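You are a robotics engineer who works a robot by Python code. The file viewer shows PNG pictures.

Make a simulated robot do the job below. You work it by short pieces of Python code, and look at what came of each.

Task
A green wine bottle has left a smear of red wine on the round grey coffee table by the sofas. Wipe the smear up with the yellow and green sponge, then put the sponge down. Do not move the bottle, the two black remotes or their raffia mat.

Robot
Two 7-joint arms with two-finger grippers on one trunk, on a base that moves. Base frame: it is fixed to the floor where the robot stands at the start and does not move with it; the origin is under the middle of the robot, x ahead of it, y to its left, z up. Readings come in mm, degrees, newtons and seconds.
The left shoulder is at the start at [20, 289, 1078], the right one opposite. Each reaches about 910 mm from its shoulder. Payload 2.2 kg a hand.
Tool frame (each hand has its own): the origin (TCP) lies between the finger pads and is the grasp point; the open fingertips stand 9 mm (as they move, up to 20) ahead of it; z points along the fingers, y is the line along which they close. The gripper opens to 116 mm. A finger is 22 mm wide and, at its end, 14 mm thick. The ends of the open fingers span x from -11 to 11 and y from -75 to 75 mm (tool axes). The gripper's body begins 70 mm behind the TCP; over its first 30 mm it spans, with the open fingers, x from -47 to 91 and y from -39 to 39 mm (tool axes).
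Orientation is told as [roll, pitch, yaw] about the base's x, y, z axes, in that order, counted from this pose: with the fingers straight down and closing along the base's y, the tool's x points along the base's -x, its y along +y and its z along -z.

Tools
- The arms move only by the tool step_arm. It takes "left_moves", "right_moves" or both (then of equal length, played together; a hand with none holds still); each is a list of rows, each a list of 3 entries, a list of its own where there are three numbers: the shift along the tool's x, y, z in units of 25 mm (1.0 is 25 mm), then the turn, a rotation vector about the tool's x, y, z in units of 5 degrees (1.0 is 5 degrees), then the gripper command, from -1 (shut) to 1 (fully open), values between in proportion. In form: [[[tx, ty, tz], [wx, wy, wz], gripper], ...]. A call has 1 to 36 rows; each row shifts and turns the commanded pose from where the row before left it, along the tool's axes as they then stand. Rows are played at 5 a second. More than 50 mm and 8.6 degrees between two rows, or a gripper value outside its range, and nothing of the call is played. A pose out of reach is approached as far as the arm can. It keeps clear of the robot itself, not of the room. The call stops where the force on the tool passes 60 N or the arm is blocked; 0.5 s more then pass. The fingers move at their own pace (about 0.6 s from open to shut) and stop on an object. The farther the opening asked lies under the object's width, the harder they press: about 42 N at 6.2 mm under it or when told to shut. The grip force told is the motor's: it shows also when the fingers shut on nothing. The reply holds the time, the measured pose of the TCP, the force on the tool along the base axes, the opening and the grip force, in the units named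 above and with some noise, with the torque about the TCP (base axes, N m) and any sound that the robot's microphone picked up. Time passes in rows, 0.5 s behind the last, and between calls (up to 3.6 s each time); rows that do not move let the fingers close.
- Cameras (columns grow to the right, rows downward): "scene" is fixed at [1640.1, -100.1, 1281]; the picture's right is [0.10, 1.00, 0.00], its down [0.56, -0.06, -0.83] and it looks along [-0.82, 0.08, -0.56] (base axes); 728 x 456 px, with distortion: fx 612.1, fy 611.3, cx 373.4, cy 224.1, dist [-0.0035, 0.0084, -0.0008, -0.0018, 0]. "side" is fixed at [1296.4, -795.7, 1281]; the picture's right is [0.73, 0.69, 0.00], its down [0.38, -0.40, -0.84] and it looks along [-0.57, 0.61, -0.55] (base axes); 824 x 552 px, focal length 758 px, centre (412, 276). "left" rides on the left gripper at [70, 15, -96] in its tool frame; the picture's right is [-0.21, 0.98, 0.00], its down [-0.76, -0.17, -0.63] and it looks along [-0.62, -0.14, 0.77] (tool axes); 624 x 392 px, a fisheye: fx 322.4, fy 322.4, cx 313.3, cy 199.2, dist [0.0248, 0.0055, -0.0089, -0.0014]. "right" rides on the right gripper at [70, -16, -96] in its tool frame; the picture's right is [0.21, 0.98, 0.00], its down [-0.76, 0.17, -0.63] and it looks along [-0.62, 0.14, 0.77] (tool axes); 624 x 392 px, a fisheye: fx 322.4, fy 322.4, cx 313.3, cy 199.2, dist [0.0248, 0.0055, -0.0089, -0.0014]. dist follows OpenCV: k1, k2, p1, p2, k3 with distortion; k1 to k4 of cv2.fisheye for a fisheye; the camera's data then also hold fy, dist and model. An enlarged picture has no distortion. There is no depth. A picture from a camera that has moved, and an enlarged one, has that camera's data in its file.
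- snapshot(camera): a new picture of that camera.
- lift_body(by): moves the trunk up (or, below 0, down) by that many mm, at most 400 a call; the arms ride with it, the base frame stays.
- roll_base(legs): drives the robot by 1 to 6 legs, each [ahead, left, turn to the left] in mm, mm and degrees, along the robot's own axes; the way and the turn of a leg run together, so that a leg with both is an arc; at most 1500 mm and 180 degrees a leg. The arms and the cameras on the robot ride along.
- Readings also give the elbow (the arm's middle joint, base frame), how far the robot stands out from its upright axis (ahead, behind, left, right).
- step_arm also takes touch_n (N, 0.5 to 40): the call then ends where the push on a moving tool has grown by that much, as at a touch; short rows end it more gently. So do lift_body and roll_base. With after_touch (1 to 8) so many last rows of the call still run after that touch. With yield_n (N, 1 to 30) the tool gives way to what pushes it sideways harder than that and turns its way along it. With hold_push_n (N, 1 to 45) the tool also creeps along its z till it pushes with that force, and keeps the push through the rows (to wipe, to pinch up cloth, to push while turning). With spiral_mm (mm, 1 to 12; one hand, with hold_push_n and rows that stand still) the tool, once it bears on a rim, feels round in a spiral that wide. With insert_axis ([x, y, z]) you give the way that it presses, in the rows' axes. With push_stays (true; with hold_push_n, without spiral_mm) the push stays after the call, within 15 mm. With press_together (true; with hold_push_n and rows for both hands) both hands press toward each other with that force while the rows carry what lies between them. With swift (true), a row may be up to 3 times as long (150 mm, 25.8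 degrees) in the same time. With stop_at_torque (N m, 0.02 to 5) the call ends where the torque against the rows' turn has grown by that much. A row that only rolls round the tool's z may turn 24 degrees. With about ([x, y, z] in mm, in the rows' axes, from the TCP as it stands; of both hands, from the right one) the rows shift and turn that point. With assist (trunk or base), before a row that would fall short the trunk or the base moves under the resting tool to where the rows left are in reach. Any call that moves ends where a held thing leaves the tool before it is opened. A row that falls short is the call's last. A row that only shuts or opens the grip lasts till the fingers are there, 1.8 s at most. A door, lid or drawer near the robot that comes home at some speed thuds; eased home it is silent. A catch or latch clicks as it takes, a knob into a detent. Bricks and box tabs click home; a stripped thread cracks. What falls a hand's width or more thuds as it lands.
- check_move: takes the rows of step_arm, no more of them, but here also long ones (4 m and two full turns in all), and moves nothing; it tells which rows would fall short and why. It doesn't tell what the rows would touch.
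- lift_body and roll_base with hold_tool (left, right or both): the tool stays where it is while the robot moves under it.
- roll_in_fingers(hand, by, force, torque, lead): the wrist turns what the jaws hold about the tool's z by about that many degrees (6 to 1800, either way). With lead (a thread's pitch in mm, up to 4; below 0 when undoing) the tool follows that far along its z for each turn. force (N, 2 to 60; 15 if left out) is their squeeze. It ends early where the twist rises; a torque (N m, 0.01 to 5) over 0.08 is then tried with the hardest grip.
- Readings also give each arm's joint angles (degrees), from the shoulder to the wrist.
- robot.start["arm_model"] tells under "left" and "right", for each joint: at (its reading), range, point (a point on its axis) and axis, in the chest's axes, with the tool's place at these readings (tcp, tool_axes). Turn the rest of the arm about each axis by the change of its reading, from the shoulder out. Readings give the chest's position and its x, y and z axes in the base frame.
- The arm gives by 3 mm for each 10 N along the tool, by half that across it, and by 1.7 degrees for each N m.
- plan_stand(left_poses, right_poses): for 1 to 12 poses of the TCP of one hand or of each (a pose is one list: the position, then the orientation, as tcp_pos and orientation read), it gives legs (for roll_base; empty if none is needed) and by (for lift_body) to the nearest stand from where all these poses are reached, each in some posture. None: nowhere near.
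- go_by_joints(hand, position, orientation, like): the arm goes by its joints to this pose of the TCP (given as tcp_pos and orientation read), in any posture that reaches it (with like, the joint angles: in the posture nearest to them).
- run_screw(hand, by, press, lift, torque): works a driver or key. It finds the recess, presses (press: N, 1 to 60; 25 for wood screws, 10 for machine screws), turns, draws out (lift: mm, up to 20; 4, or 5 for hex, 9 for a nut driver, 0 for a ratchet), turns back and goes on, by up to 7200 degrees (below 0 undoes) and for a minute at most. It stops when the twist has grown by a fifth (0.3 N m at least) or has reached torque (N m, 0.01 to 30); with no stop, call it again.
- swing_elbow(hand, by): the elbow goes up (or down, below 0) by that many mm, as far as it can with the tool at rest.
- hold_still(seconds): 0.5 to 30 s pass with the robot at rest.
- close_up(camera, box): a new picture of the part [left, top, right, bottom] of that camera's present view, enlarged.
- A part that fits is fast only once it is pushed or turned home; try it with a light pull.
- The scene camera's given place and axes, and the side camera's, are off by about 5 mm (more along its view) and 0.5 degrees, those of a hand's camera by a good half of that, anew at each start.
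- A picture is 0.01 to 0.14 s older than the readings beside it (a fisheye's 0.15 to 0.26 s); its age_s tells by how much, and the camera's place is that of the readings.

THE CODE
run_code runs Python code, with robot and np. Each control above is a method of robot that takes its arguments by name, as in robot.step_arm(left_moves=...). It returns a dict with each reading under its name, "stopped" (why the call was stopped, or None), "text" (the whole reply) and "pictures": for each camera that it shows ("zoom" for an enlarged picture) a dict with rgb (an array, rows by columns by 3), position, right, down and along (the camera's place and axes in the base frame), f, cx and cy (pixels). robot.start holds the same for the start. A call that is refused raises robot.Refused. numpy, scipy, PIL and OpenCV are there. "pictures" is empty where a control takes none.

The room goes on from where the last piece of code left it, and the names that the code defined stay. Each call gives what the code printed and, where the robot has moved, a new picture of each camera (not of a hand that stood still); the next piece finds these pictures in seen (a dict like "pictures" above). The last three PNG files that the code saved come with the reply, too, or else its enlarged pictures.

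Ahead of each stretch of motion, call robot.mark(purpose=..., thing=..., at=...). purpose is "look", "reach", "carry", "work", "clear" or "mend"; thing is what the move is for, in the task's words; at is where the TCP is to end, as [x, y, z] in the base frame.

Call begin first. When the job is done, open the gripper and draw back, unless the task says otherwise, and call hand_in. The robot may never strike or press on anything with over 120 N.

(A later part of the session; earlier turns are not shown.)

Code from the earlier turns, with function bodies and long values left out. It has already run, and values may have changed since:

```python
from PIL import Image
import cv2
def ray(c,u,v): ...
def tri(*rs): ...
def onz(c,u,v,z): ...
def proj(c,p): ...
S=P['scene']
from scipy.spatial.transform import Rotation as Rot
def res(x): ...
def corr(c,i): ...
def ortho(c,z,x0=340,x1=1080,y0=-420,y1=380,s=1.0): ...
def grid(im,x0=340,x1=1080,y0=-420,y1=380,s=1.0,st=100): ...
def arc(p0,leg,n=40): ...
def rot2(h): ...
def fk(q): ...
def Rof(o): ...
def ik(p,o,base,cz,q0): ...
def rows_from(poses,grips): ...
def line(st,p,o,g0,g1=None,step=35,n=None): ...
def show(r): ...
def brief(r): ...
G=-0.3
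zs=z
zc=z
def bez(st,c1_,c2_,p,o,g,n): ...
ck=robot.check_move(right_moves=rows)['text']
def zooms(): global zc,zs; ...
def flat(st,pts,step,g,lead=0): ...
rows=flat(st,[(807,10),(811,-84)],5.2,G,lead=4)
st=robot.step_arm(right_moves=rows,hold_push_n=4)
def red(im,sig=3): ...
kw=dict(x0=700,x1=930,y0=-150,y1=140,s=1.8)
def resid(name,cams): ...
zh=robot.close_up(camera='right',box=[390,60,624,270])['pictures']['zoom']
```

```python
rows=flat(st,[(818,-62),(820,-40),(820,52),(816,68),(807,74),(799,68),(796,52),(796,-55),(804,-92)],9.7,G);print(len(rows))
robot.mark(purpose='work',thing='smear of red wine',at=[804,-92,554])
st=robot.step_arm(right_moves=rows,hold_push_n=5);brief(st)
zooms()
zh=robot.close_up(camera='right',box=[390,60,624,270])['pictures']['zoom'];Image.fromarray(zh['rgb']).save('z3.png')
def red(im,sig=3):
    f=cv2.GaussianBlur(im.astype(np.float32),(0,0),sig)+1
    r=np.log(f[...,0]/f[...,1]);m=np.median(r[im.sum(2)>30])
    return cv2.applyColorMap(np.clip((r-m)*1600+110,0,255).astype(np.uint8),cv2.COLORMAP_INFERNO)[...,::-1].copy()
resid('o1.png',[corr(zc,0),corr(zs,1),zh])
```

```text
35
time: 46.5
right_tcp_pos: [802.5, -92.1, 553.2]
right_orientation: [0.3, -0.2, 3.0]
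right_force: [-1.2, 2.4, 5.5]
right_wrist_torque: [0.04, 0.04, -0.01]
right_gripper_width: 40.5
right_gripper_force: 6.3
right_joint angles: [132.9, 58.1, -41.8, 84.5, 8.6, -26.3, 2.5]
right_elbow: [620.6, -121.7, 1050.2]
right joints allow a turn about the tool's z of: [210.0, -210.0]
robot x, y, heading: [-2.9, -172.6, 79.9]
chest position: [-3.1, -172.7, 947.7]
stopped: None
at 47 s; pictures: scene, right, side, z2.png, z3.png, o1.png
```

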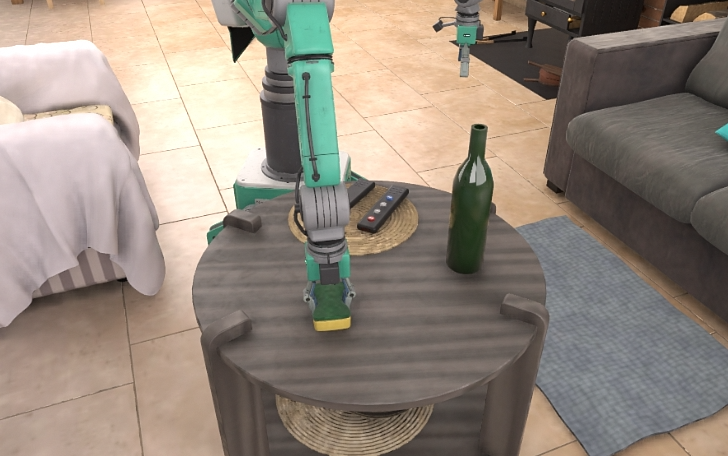

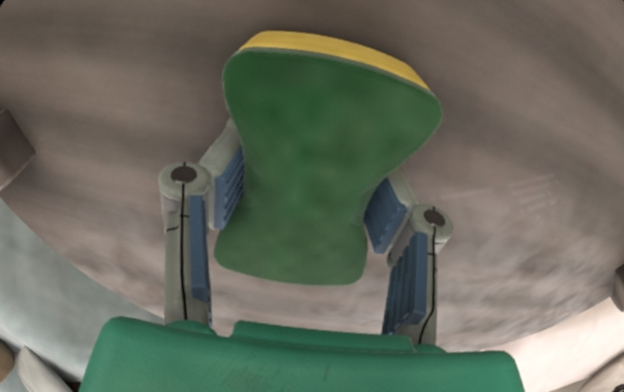

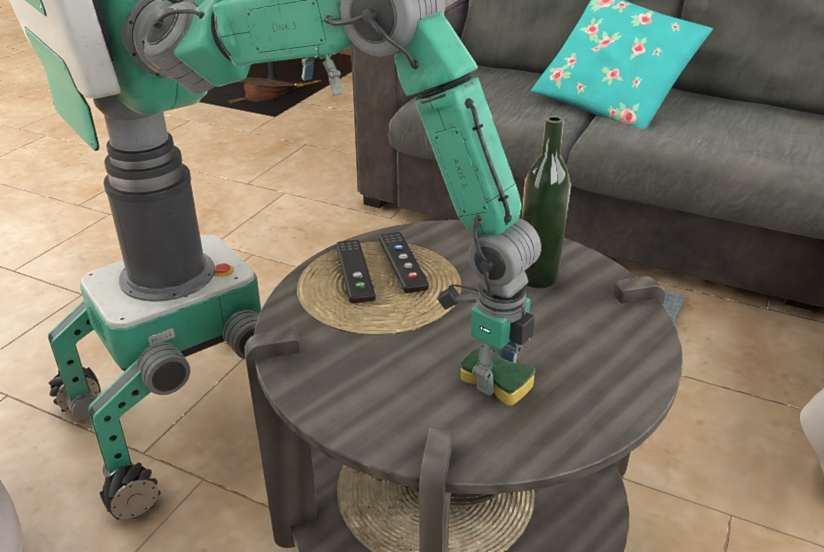

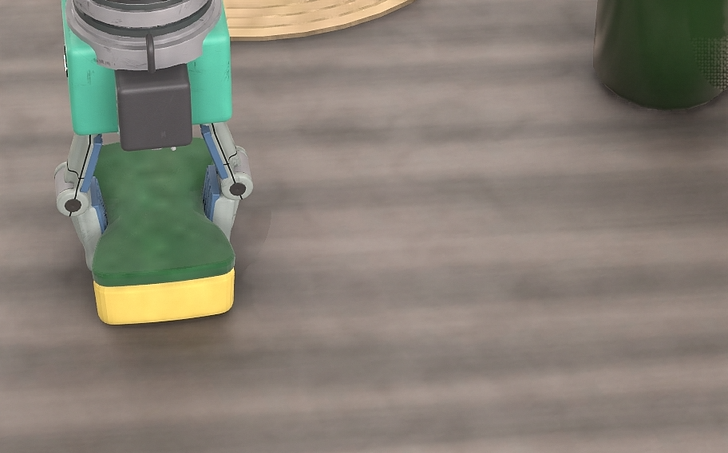

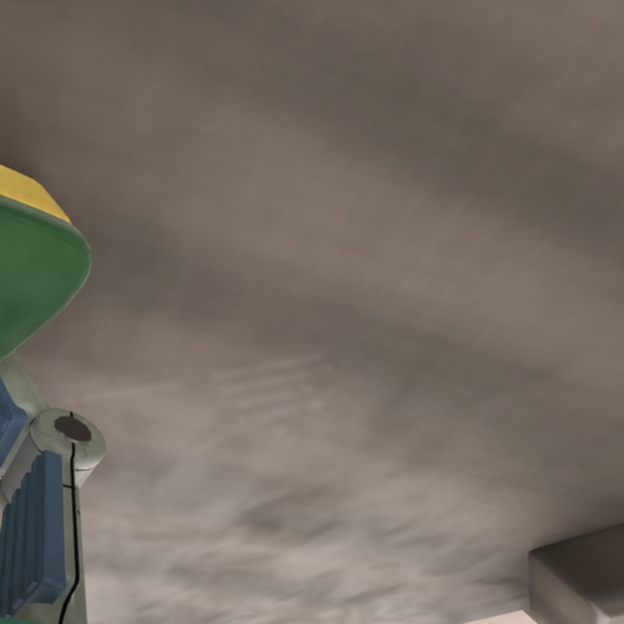

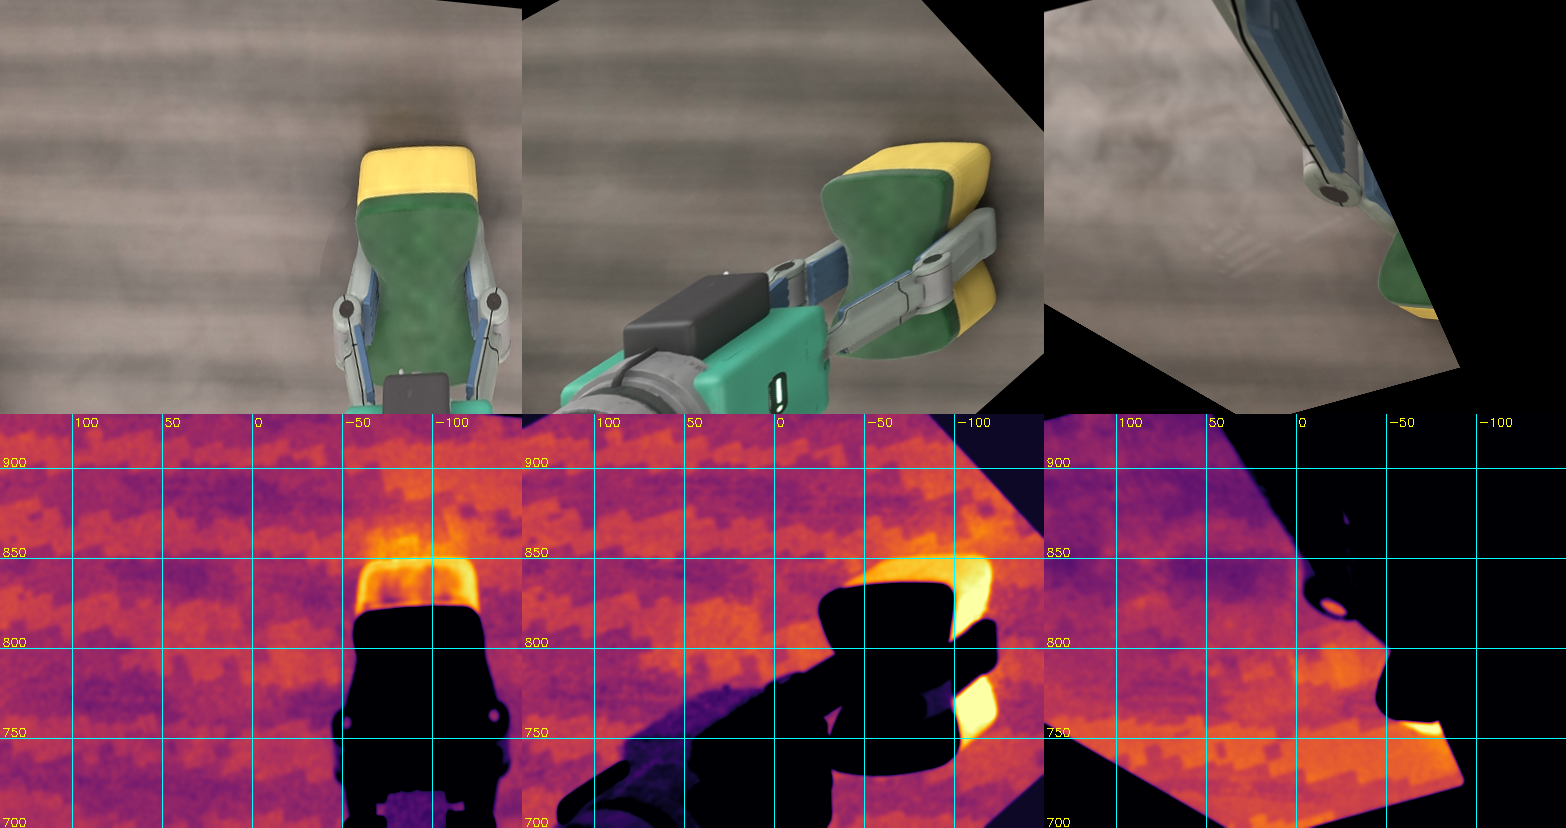

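```python
def hp(im,s1=1.5,s2=14,k=10):
    f=im.astype(np.float32);return np.clip(128+k*(cv2.GaussianBlur(f,(0,0),s1)-cv2.GaussianBlur(f,(0,0),s2)),0,255).astype(np.uint8)
def gloss(z):
    f=z['rgb'].astype(np.float32).mean(2);d=(cv2.GaussianBlur(f,(0,0),1.5)-cv2.GaussianBlur(f,(0,0),8))/cv2.GaussianBlur(f,(0,0),8)
    return round(float(d[360:420,225:320].std()*100),2)
print(gloss(zh))
r=robot.close_up(camera='right',box=[390,60,624,270]);zh2=r['pictures']['zoom'];print(r.get('time'),gloss(zh2))
a=robot.close_up(camera='scene',box=[335,275,455,350])['pictures']['zoom']
b=robot.close_up(camera='side',box=[490,310,625,400])['pictures']['zoom']
Image.fromarray(np.hstack([hp(zh['rgb']),hp(zh2['rgb'])])).save('z3.png')
Image.fromarray(np.vstack([a['rgb'],hp(a['rgb'])])).save('z1.png');Image.fromarray(np.vstack([b['rgb'],hp(b['rgb'])])).save('z2.png')
```

```text
1.99
None 1.96
at 47 s; pictures: z3.png, z1.png, z2.png
```

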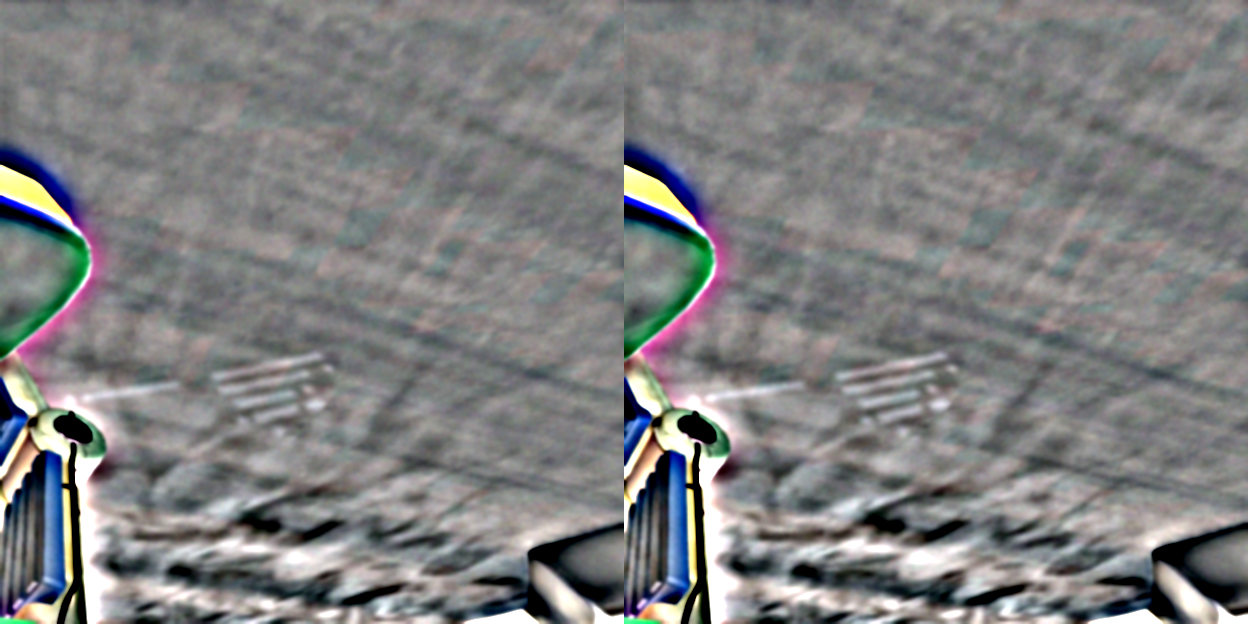

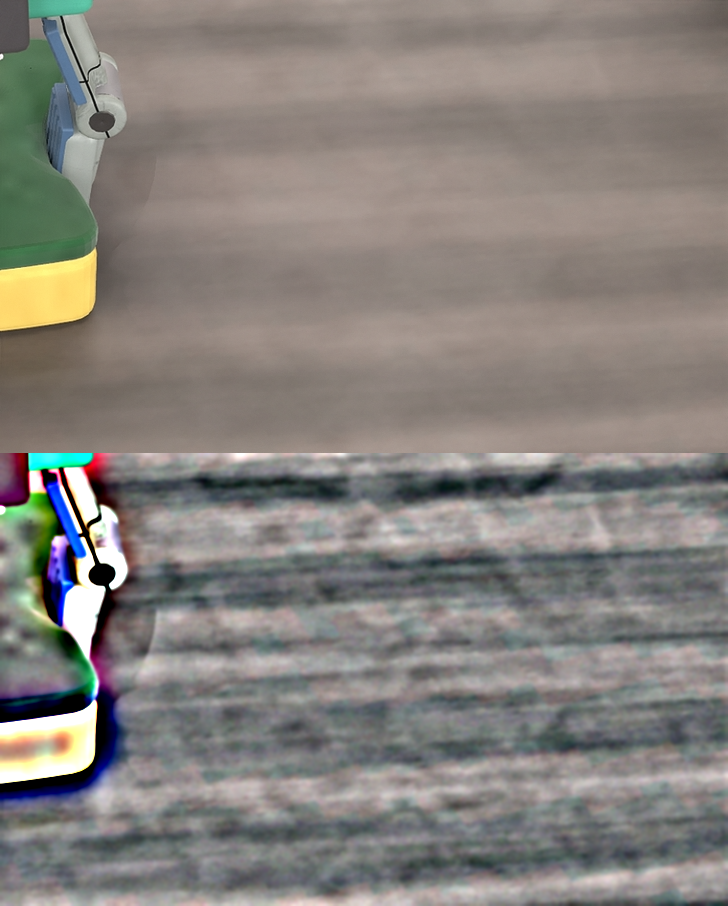

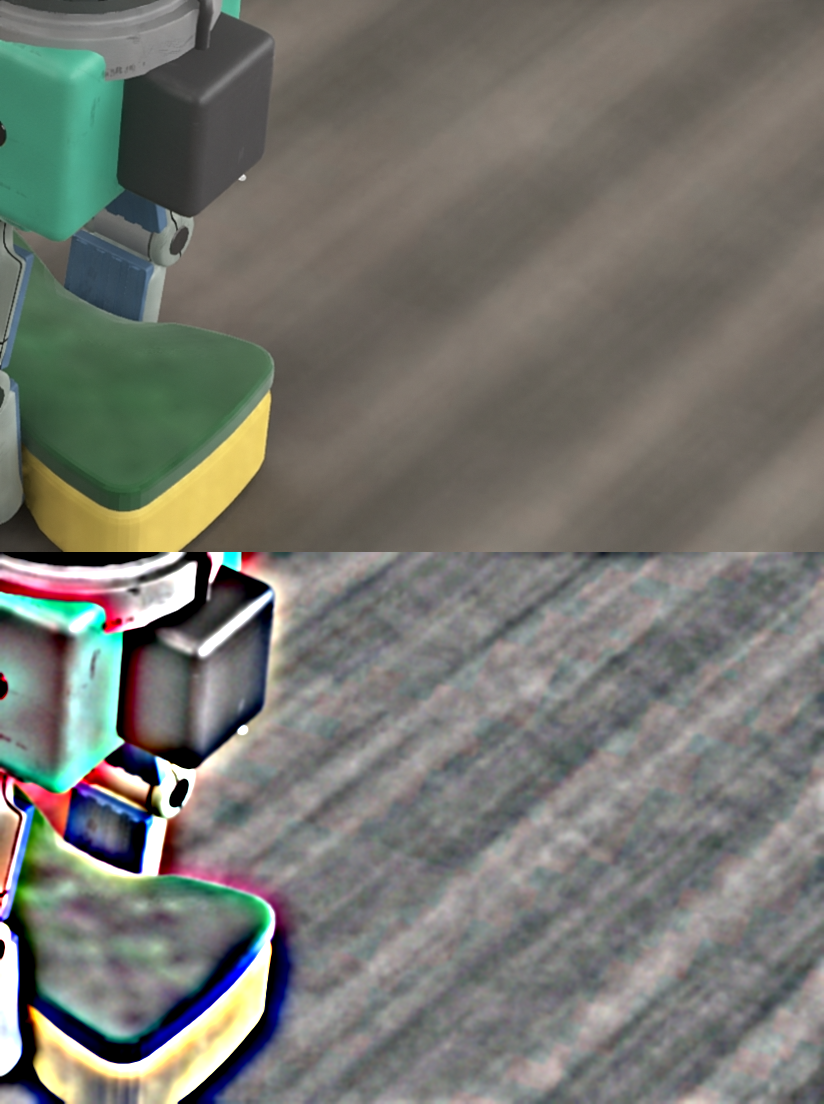

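```python
rows=flat(st,[(810,-60),(808,78)],5.8,G);print(len(rows))
robot.mark(purpose='work',thing='smear of red wine',at=[808,78,553])
st=robot.step_arm(right_moves=rows,hold_push_n=5);brief(st)
zooms()
Image.fromarray(np.vstack([zs['rgb'],hp(zs['rgb'])])).save('z1.png');Image.fromarray(np.vstack([zc['rgb'],hp(zc['rgb'])])).save('z2.png')
zh=robot.close_up(camera='right',box=[0,0,240,230])['pictures']['zoom']
resid('o1.png',[corr(zc,0),corr(zs,1),zh])
```

```text
30
time: 53.1
right_tcp_pos: [809.6, 74.5, 552.7]
right_orientation: [0.0, -0.4, 3.0]
right_force: [0.4, -3.3, 3.3]
right_wrist_torque: [-0.04, 0.05, 0.01]
right_gripper_width: 40.5
right_gripper_force: 6.5
right_joint angles: [110.7, 45.9, -22.8, 66.2, 11.9, -38.2, 17.9]
right_elbow: [588.2, -18.6, 1004.5]
right joints allow a turn about the tool's z of: [180.0, -230.0]
robot x, y, heading: [-2.9, -172.6, 79.9]
chest position: [-2.9, -172.4, 947.7]
stopped: None
at 53 s; pictures: scene, right, side, z1.png, z2.png, o1.png
```

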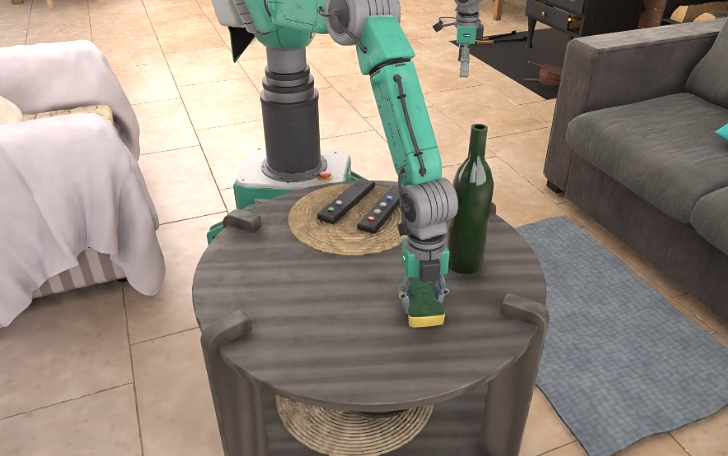

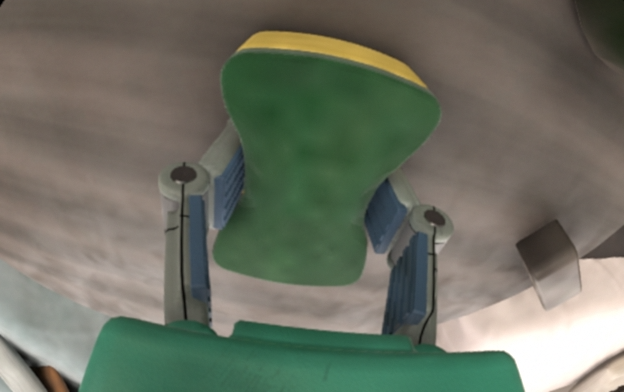

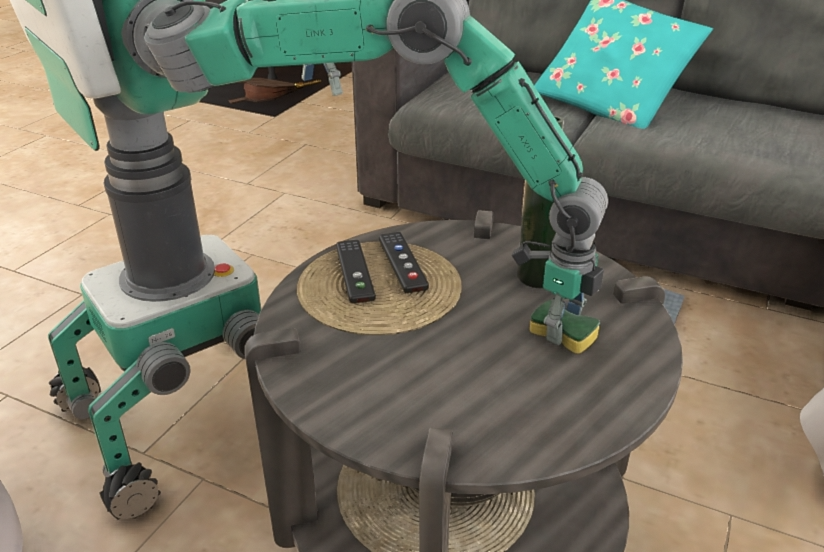

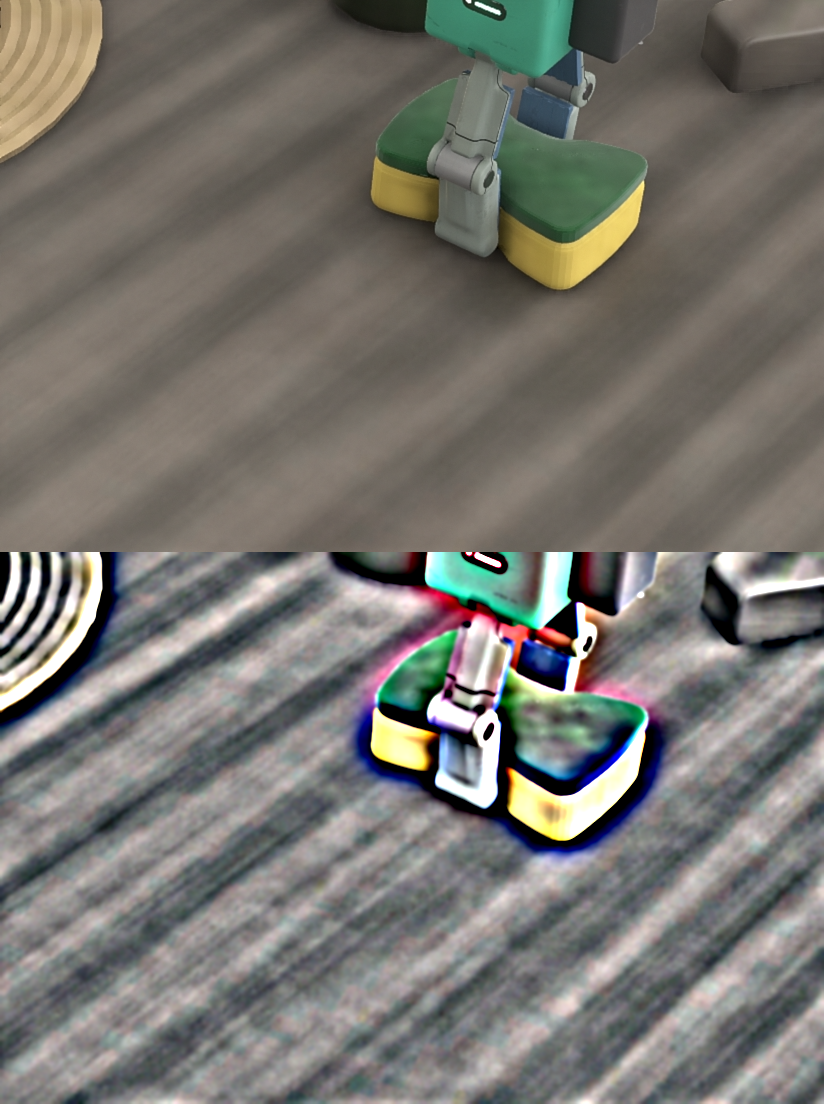

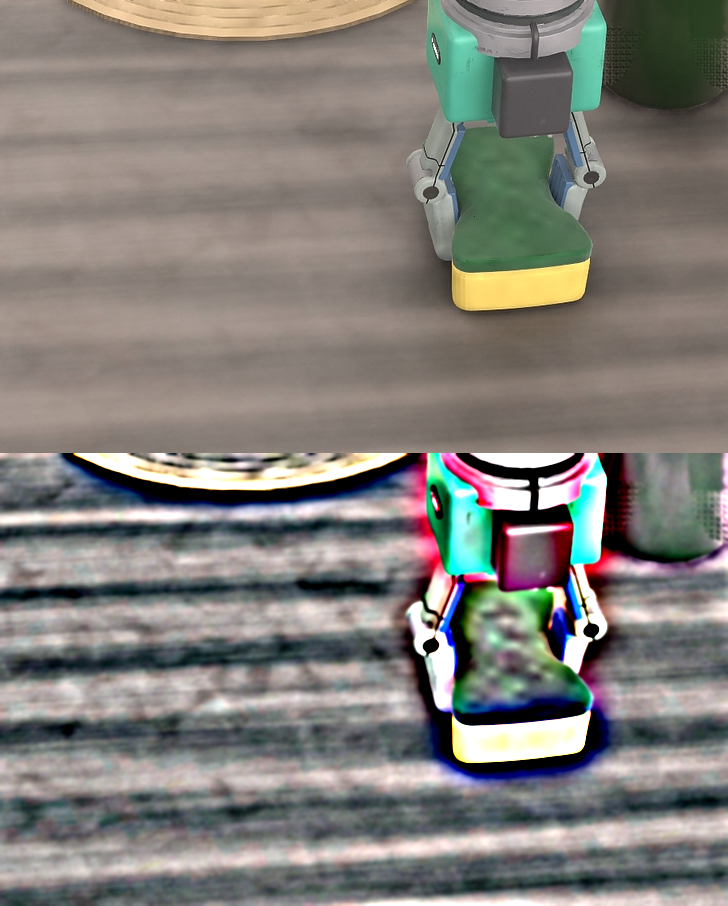

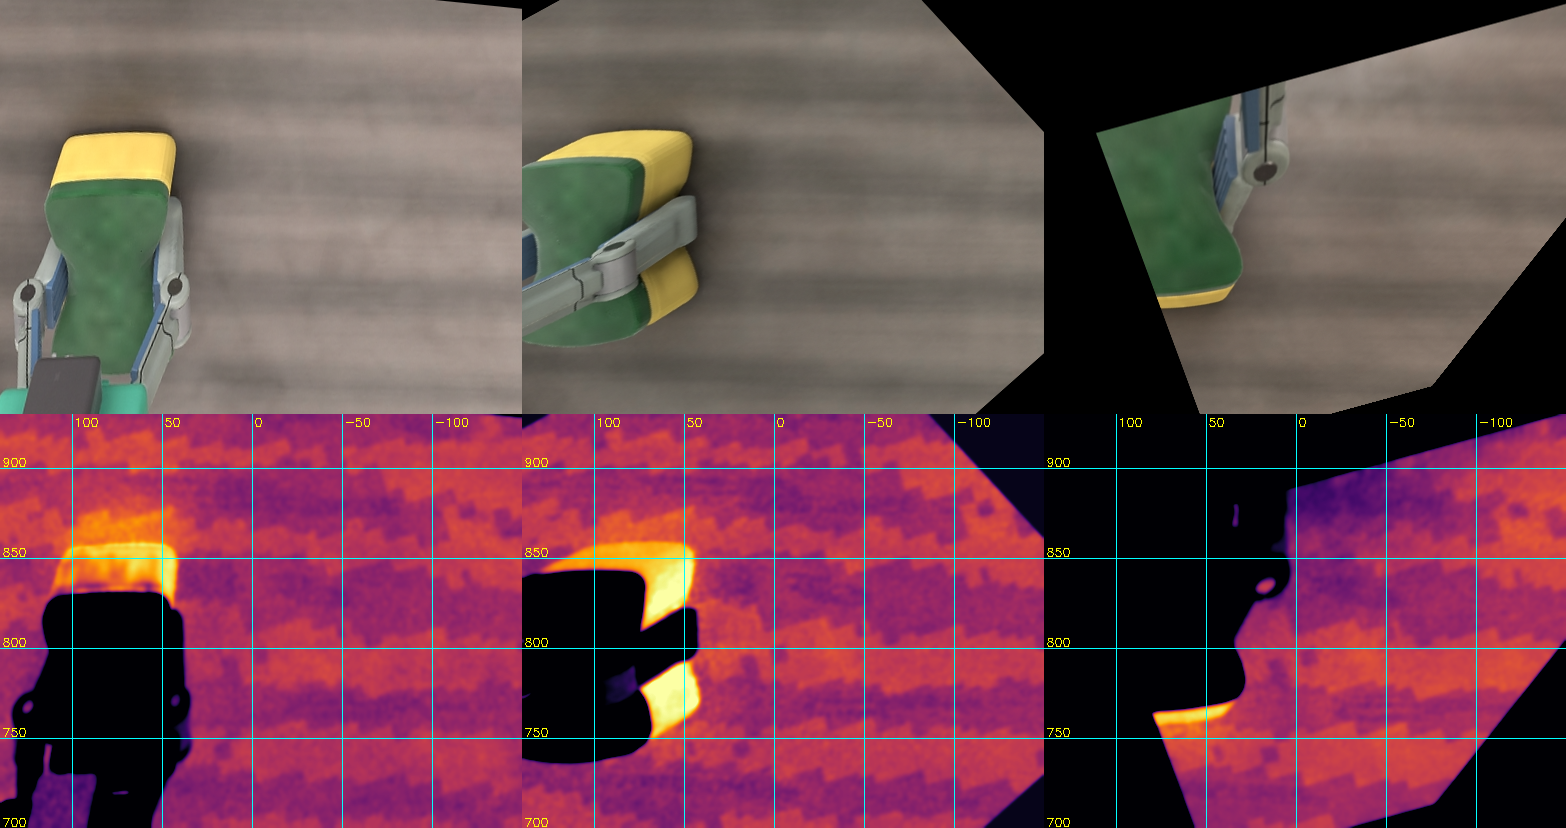

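```python
rows=flat(st,[(807,20),(809,-90)],6.5,G);print(len(rows))
robot.mark(purpose='work',thing='smear of red wine',at=[809,-90,553])
st=robot.step_arm(right_moves=rows,hold_push_n=5);brief(st)
zooms()
zh=robot.close_up(camera='right',box=[390,60,624,270])['pictures']['zoom'];print(gloss(zh))
Image.fromarray(np.vstack([zc['rgb'],hp(zc['rgb'])])).save('z2.png')
Image.fromarray(np.hstack([zh['rgb'],hp(zh['rgb'])])).save('z3.png')
```

```text
26
time: 58.8
right_tcp_pos: [809.4, -85.0, 551.7]
right_orientation: [0.3, -0.4, 3.1]
right_force: [-1.0, 2.7, 5.2]
right_wrist_torque: [0.0, 0.02, 0.01]
right_gripper_width: 40.5
right_gripper_force: 6.2
right_joint angles: [131.4, 58.0, -40.5, 82.8, 8.5, -27.4, 3.1]
right_elbow: [621.2, -117.0, 1046.1]
right joints allow a turn about the tool's z of: [200.0, -210.0]
robot x, y, heading: [-2.9, -172.6, 79.9]
chest position: [-3.0, -172.6, 947.7]
stopped: None
0.99
at 59 s; pictures: scene, right, side, z1.png, z2.png, z3.png
```

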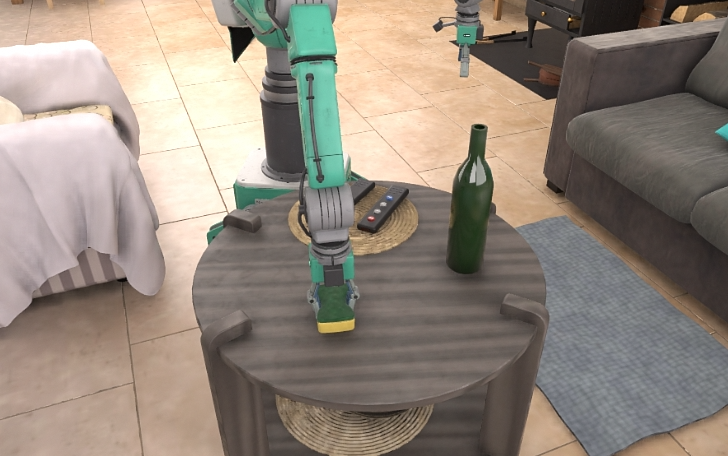

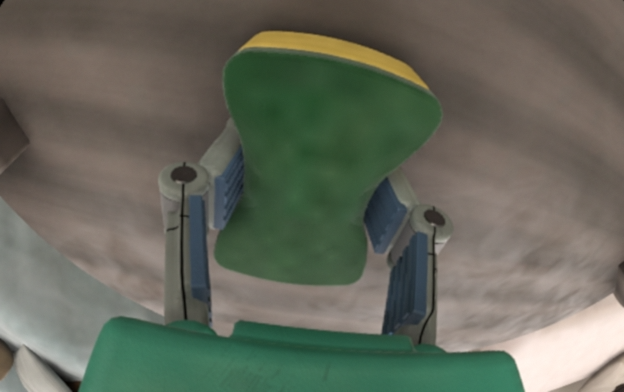

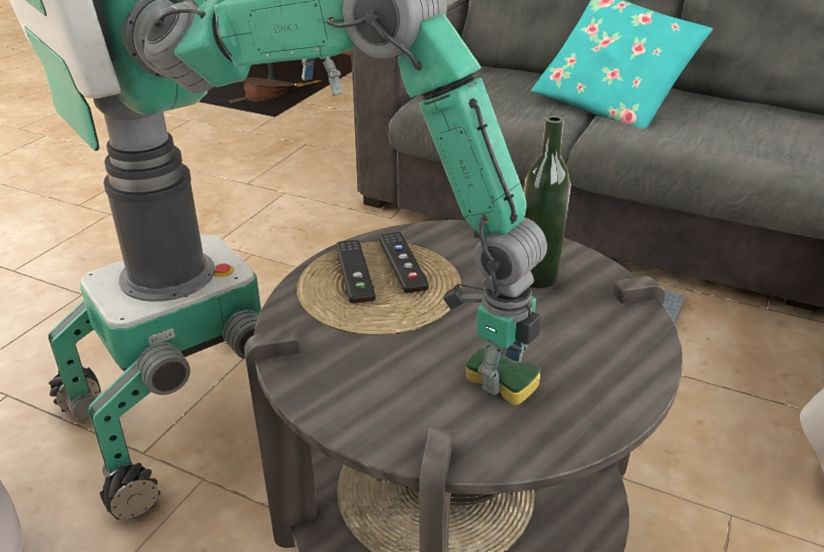

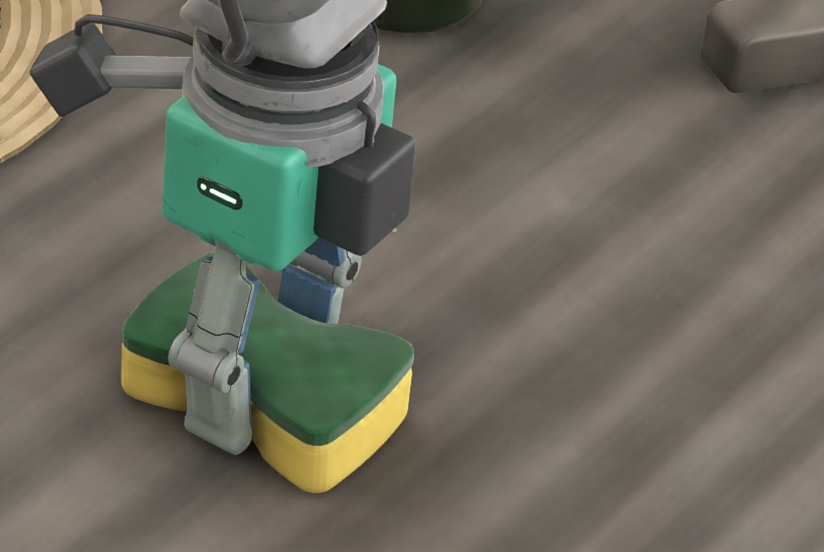

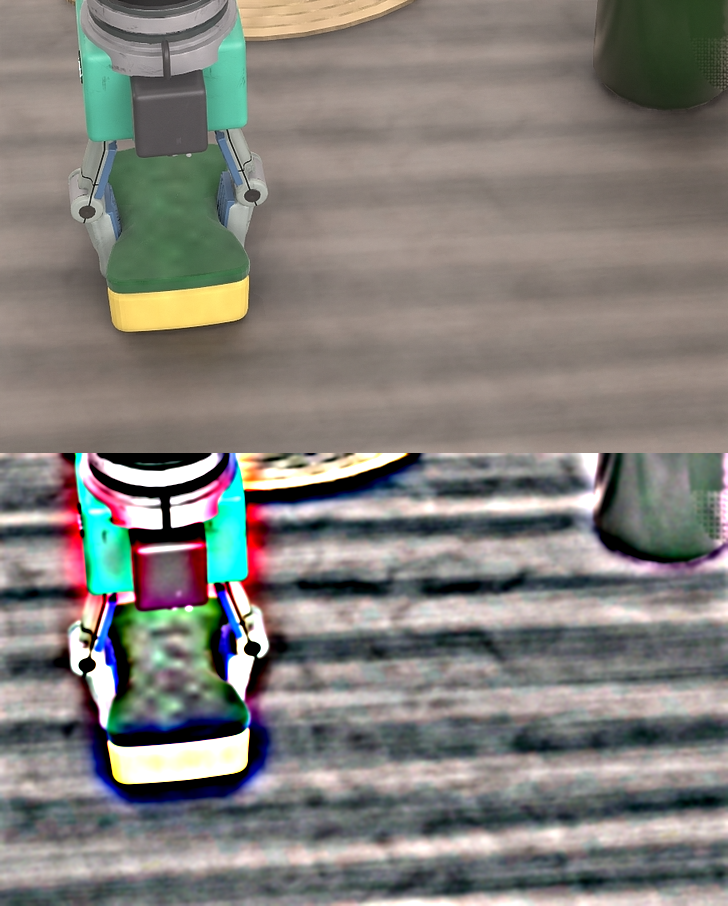

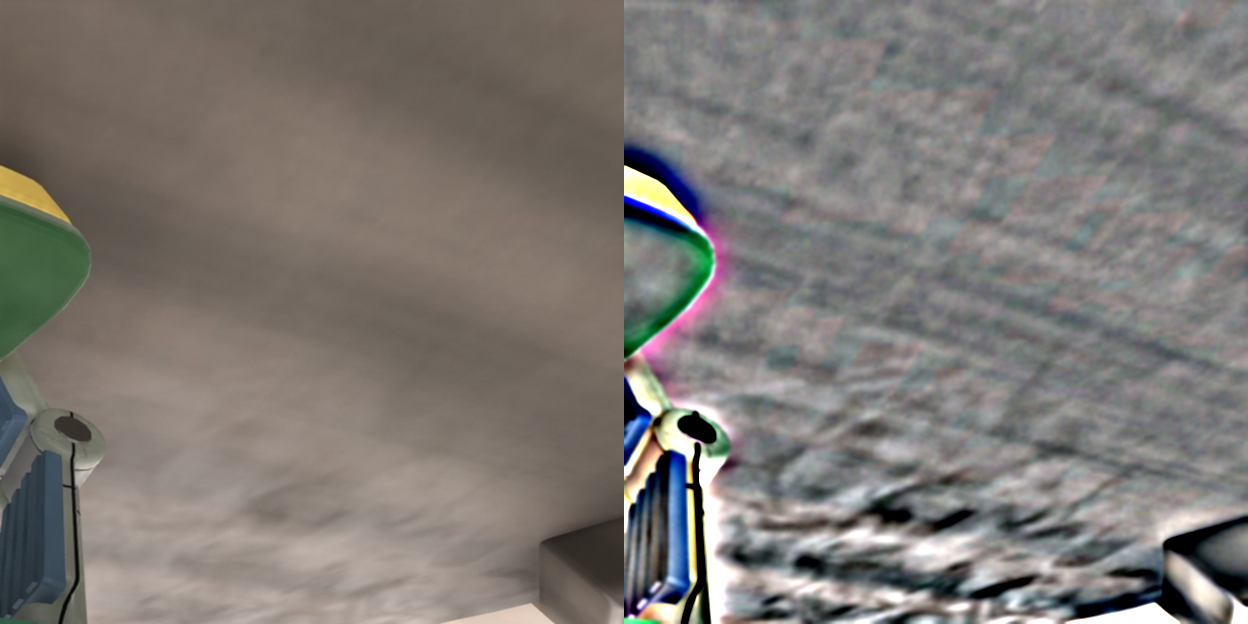

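```python
rows=bez(st,[809,-85,590],[876,-153,590],[876,-153,555],[0,0,36],G,10)+[[[0,0,0],[0,0,0],G]]*2
ck=robot.check_move(right_moves=rows)['text'];print(ck)
if 'every row is in reach' in ck:
    robot.mark(purpose='carry',thing='yellow and green sponge',at=[876,-153,555])
    st=robot.step_arm(right_moves=rows);brief(st)
z=robot.close_up(camera='side',box=[440,320,620,460])['pictures']['zoom'];Image.fromarray(z['rgb']).save('z1.png')
z=robot.close_up(camera='scene',box=[240,250,460,385])['pictures']['zoom'];Image.fromarray(z['rgb']).save('z2.png')
```

```text
every row is in reach
time: 61.4
right_tcp_pos: [875.1, -156.3, 553.5]
right_orientation: [-0.1, 0.5, 35.9]
right_force: [-0.8, 0.9, 1.6]
right_mean force: [-0.12, -0.02, 1.09]
right_wrist_torque: [0.04, 0.01, -0.03]
right_gripper_width: 40.5
right_gripper_force: 6.8
right_joint angles: [139.6, 70.6, -44.3, 66.3, -5.8, -38.5, -27.7]
right_elbow: [642.1, -186.0, 1011.6]
right joints allow a turn about the tool's z of: [230.0, -160.0]
robot x, y, heading: [-2.9, -172.7, 79.9]
chest position: [-1.8, -171.6, 946.5]
stopped: None
at 61 s; pictures: scene, right, side, z1.png, z2.png
```

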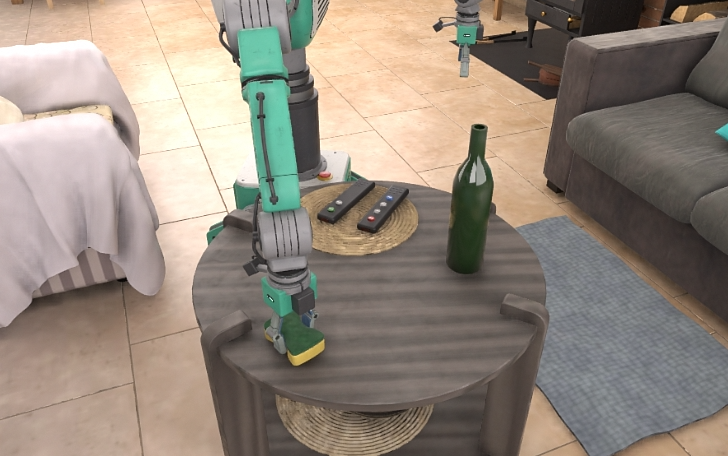

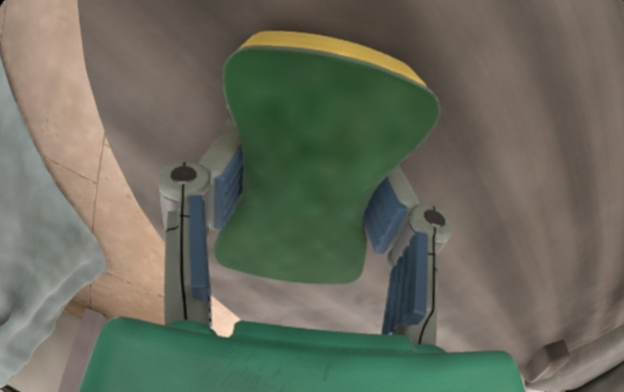

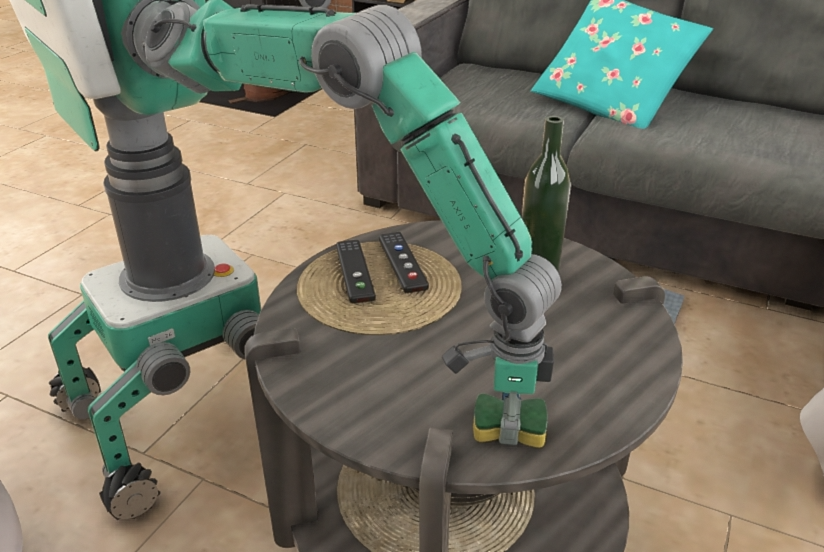

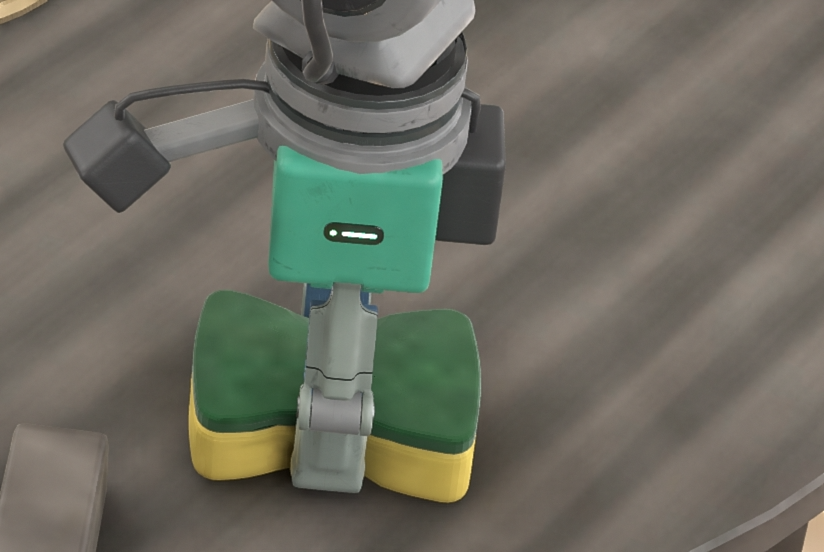

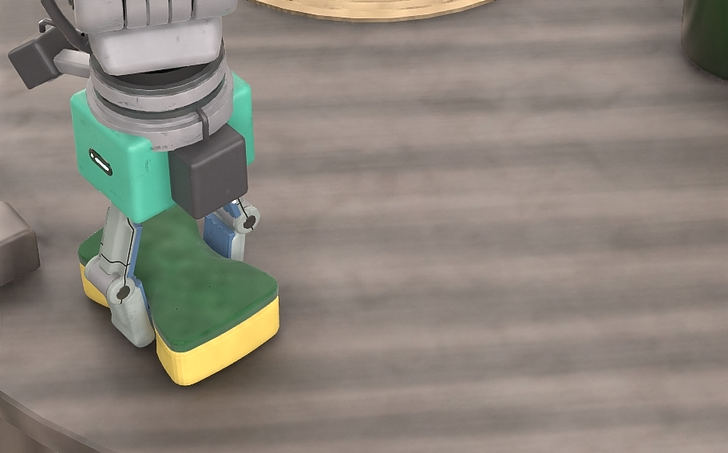

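```python
rows=[[[0,0,0],[0,0,0],0.7]]+bez(st,[875,-156,620],[870,-157,690],[770,-160,720],[0,0,36],1.0,9)
ck=robot.check_move(right_moves=rows)['text'];print(ck)
if 'every row is in reach' in ck:
    robot.mark(purpose='clear',thing='yellow and green sponge',at=[770,-160,720])
    st=robot.step_arm(right_moves=rows);brief(st)
z=robot.close_up(camera='side',box=[430,290,640,460])['pictures']['zoom'];Image.fromarray(z['rgb']).save('z1.png')
z=robot.close_up(camera='scene',box=[240,250,460,385])['pictures']['zoom'];Image.fromarray(z['rgb']).save('z2.png')
n=robot.snapshot(camera='scene')['pictures']['scene']['rgb']
Image.fromarray(np.clip(3*np.abs(n.astype(int)-S['rgb'].astype(int)),0,255).astype(np.uint8)).save('o1.png')
```

```text
every row is in reach
time: 64.7
right_tcp_pos: [769.5, -158.9, 720.1]
right_orientation: [0.1, -0.3, 35.8]
right_force: [-0.1, 0.2, -1.4]
right_wrist_torque: [-0.01, 0.03, 0.02]
right_gripper_width: 114.4
right_gripper_force: 0.0
right_joint angles: [158.6, 39.2, -70.1, 103.0, 15.3, -34.1, -43.1]
right_elbow: [548.1, -144.8, 1191.2]
right joints allow a turn about the tool's z of: [250.0, -140.0]
robot x, y, heading: [-2.9, -172.6, 79.9]
chest position: [-2.4, -171.8, 946.8]
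stopped: None
at 65 s; pictures: scene, right, side, z1.png, z2.png, o1.png
```

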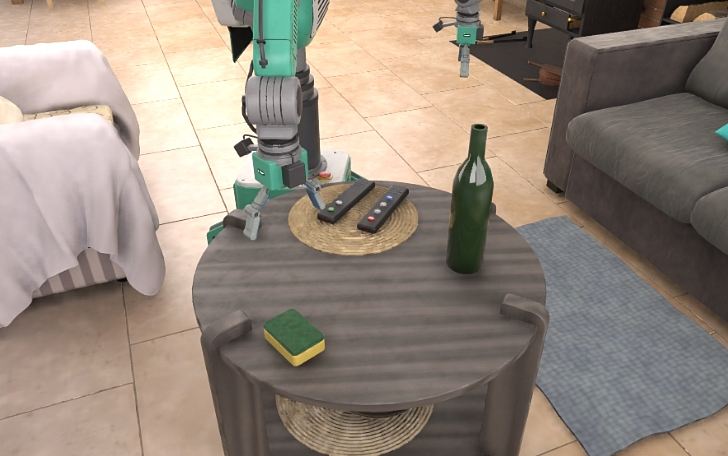

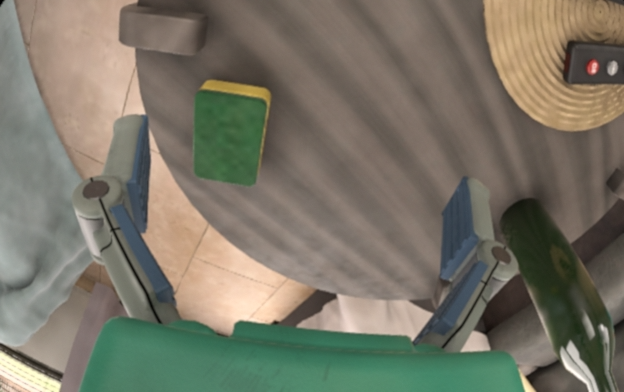

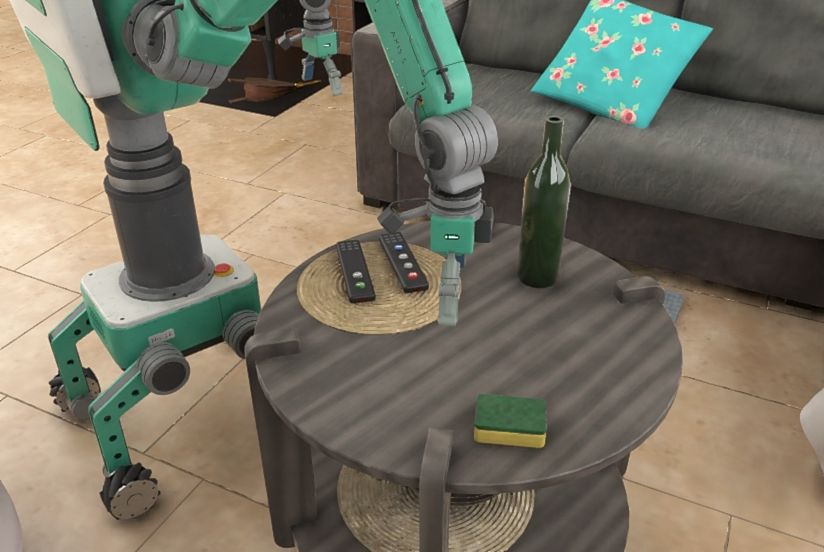

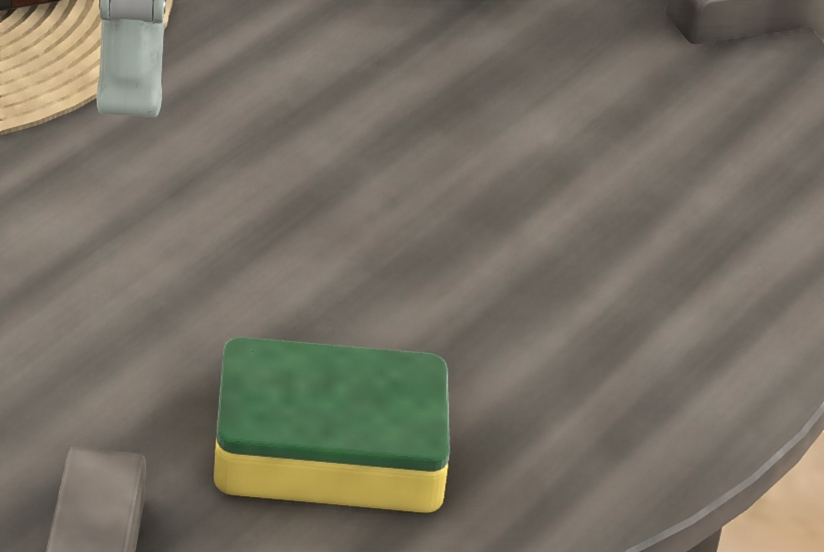

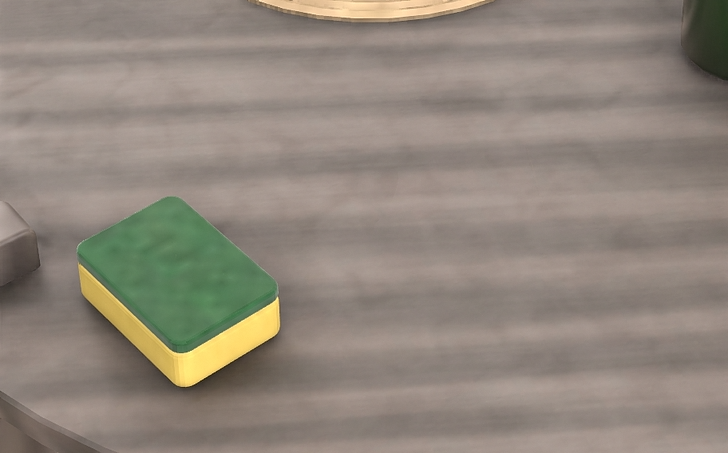

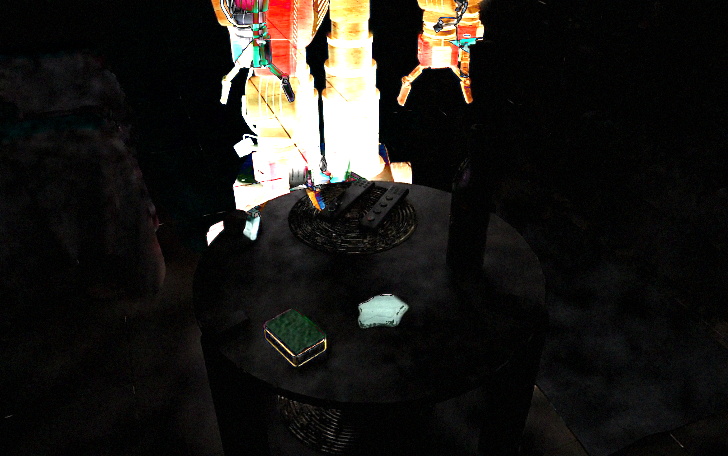

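Request:
hand_in()

```text
Handed in.
```

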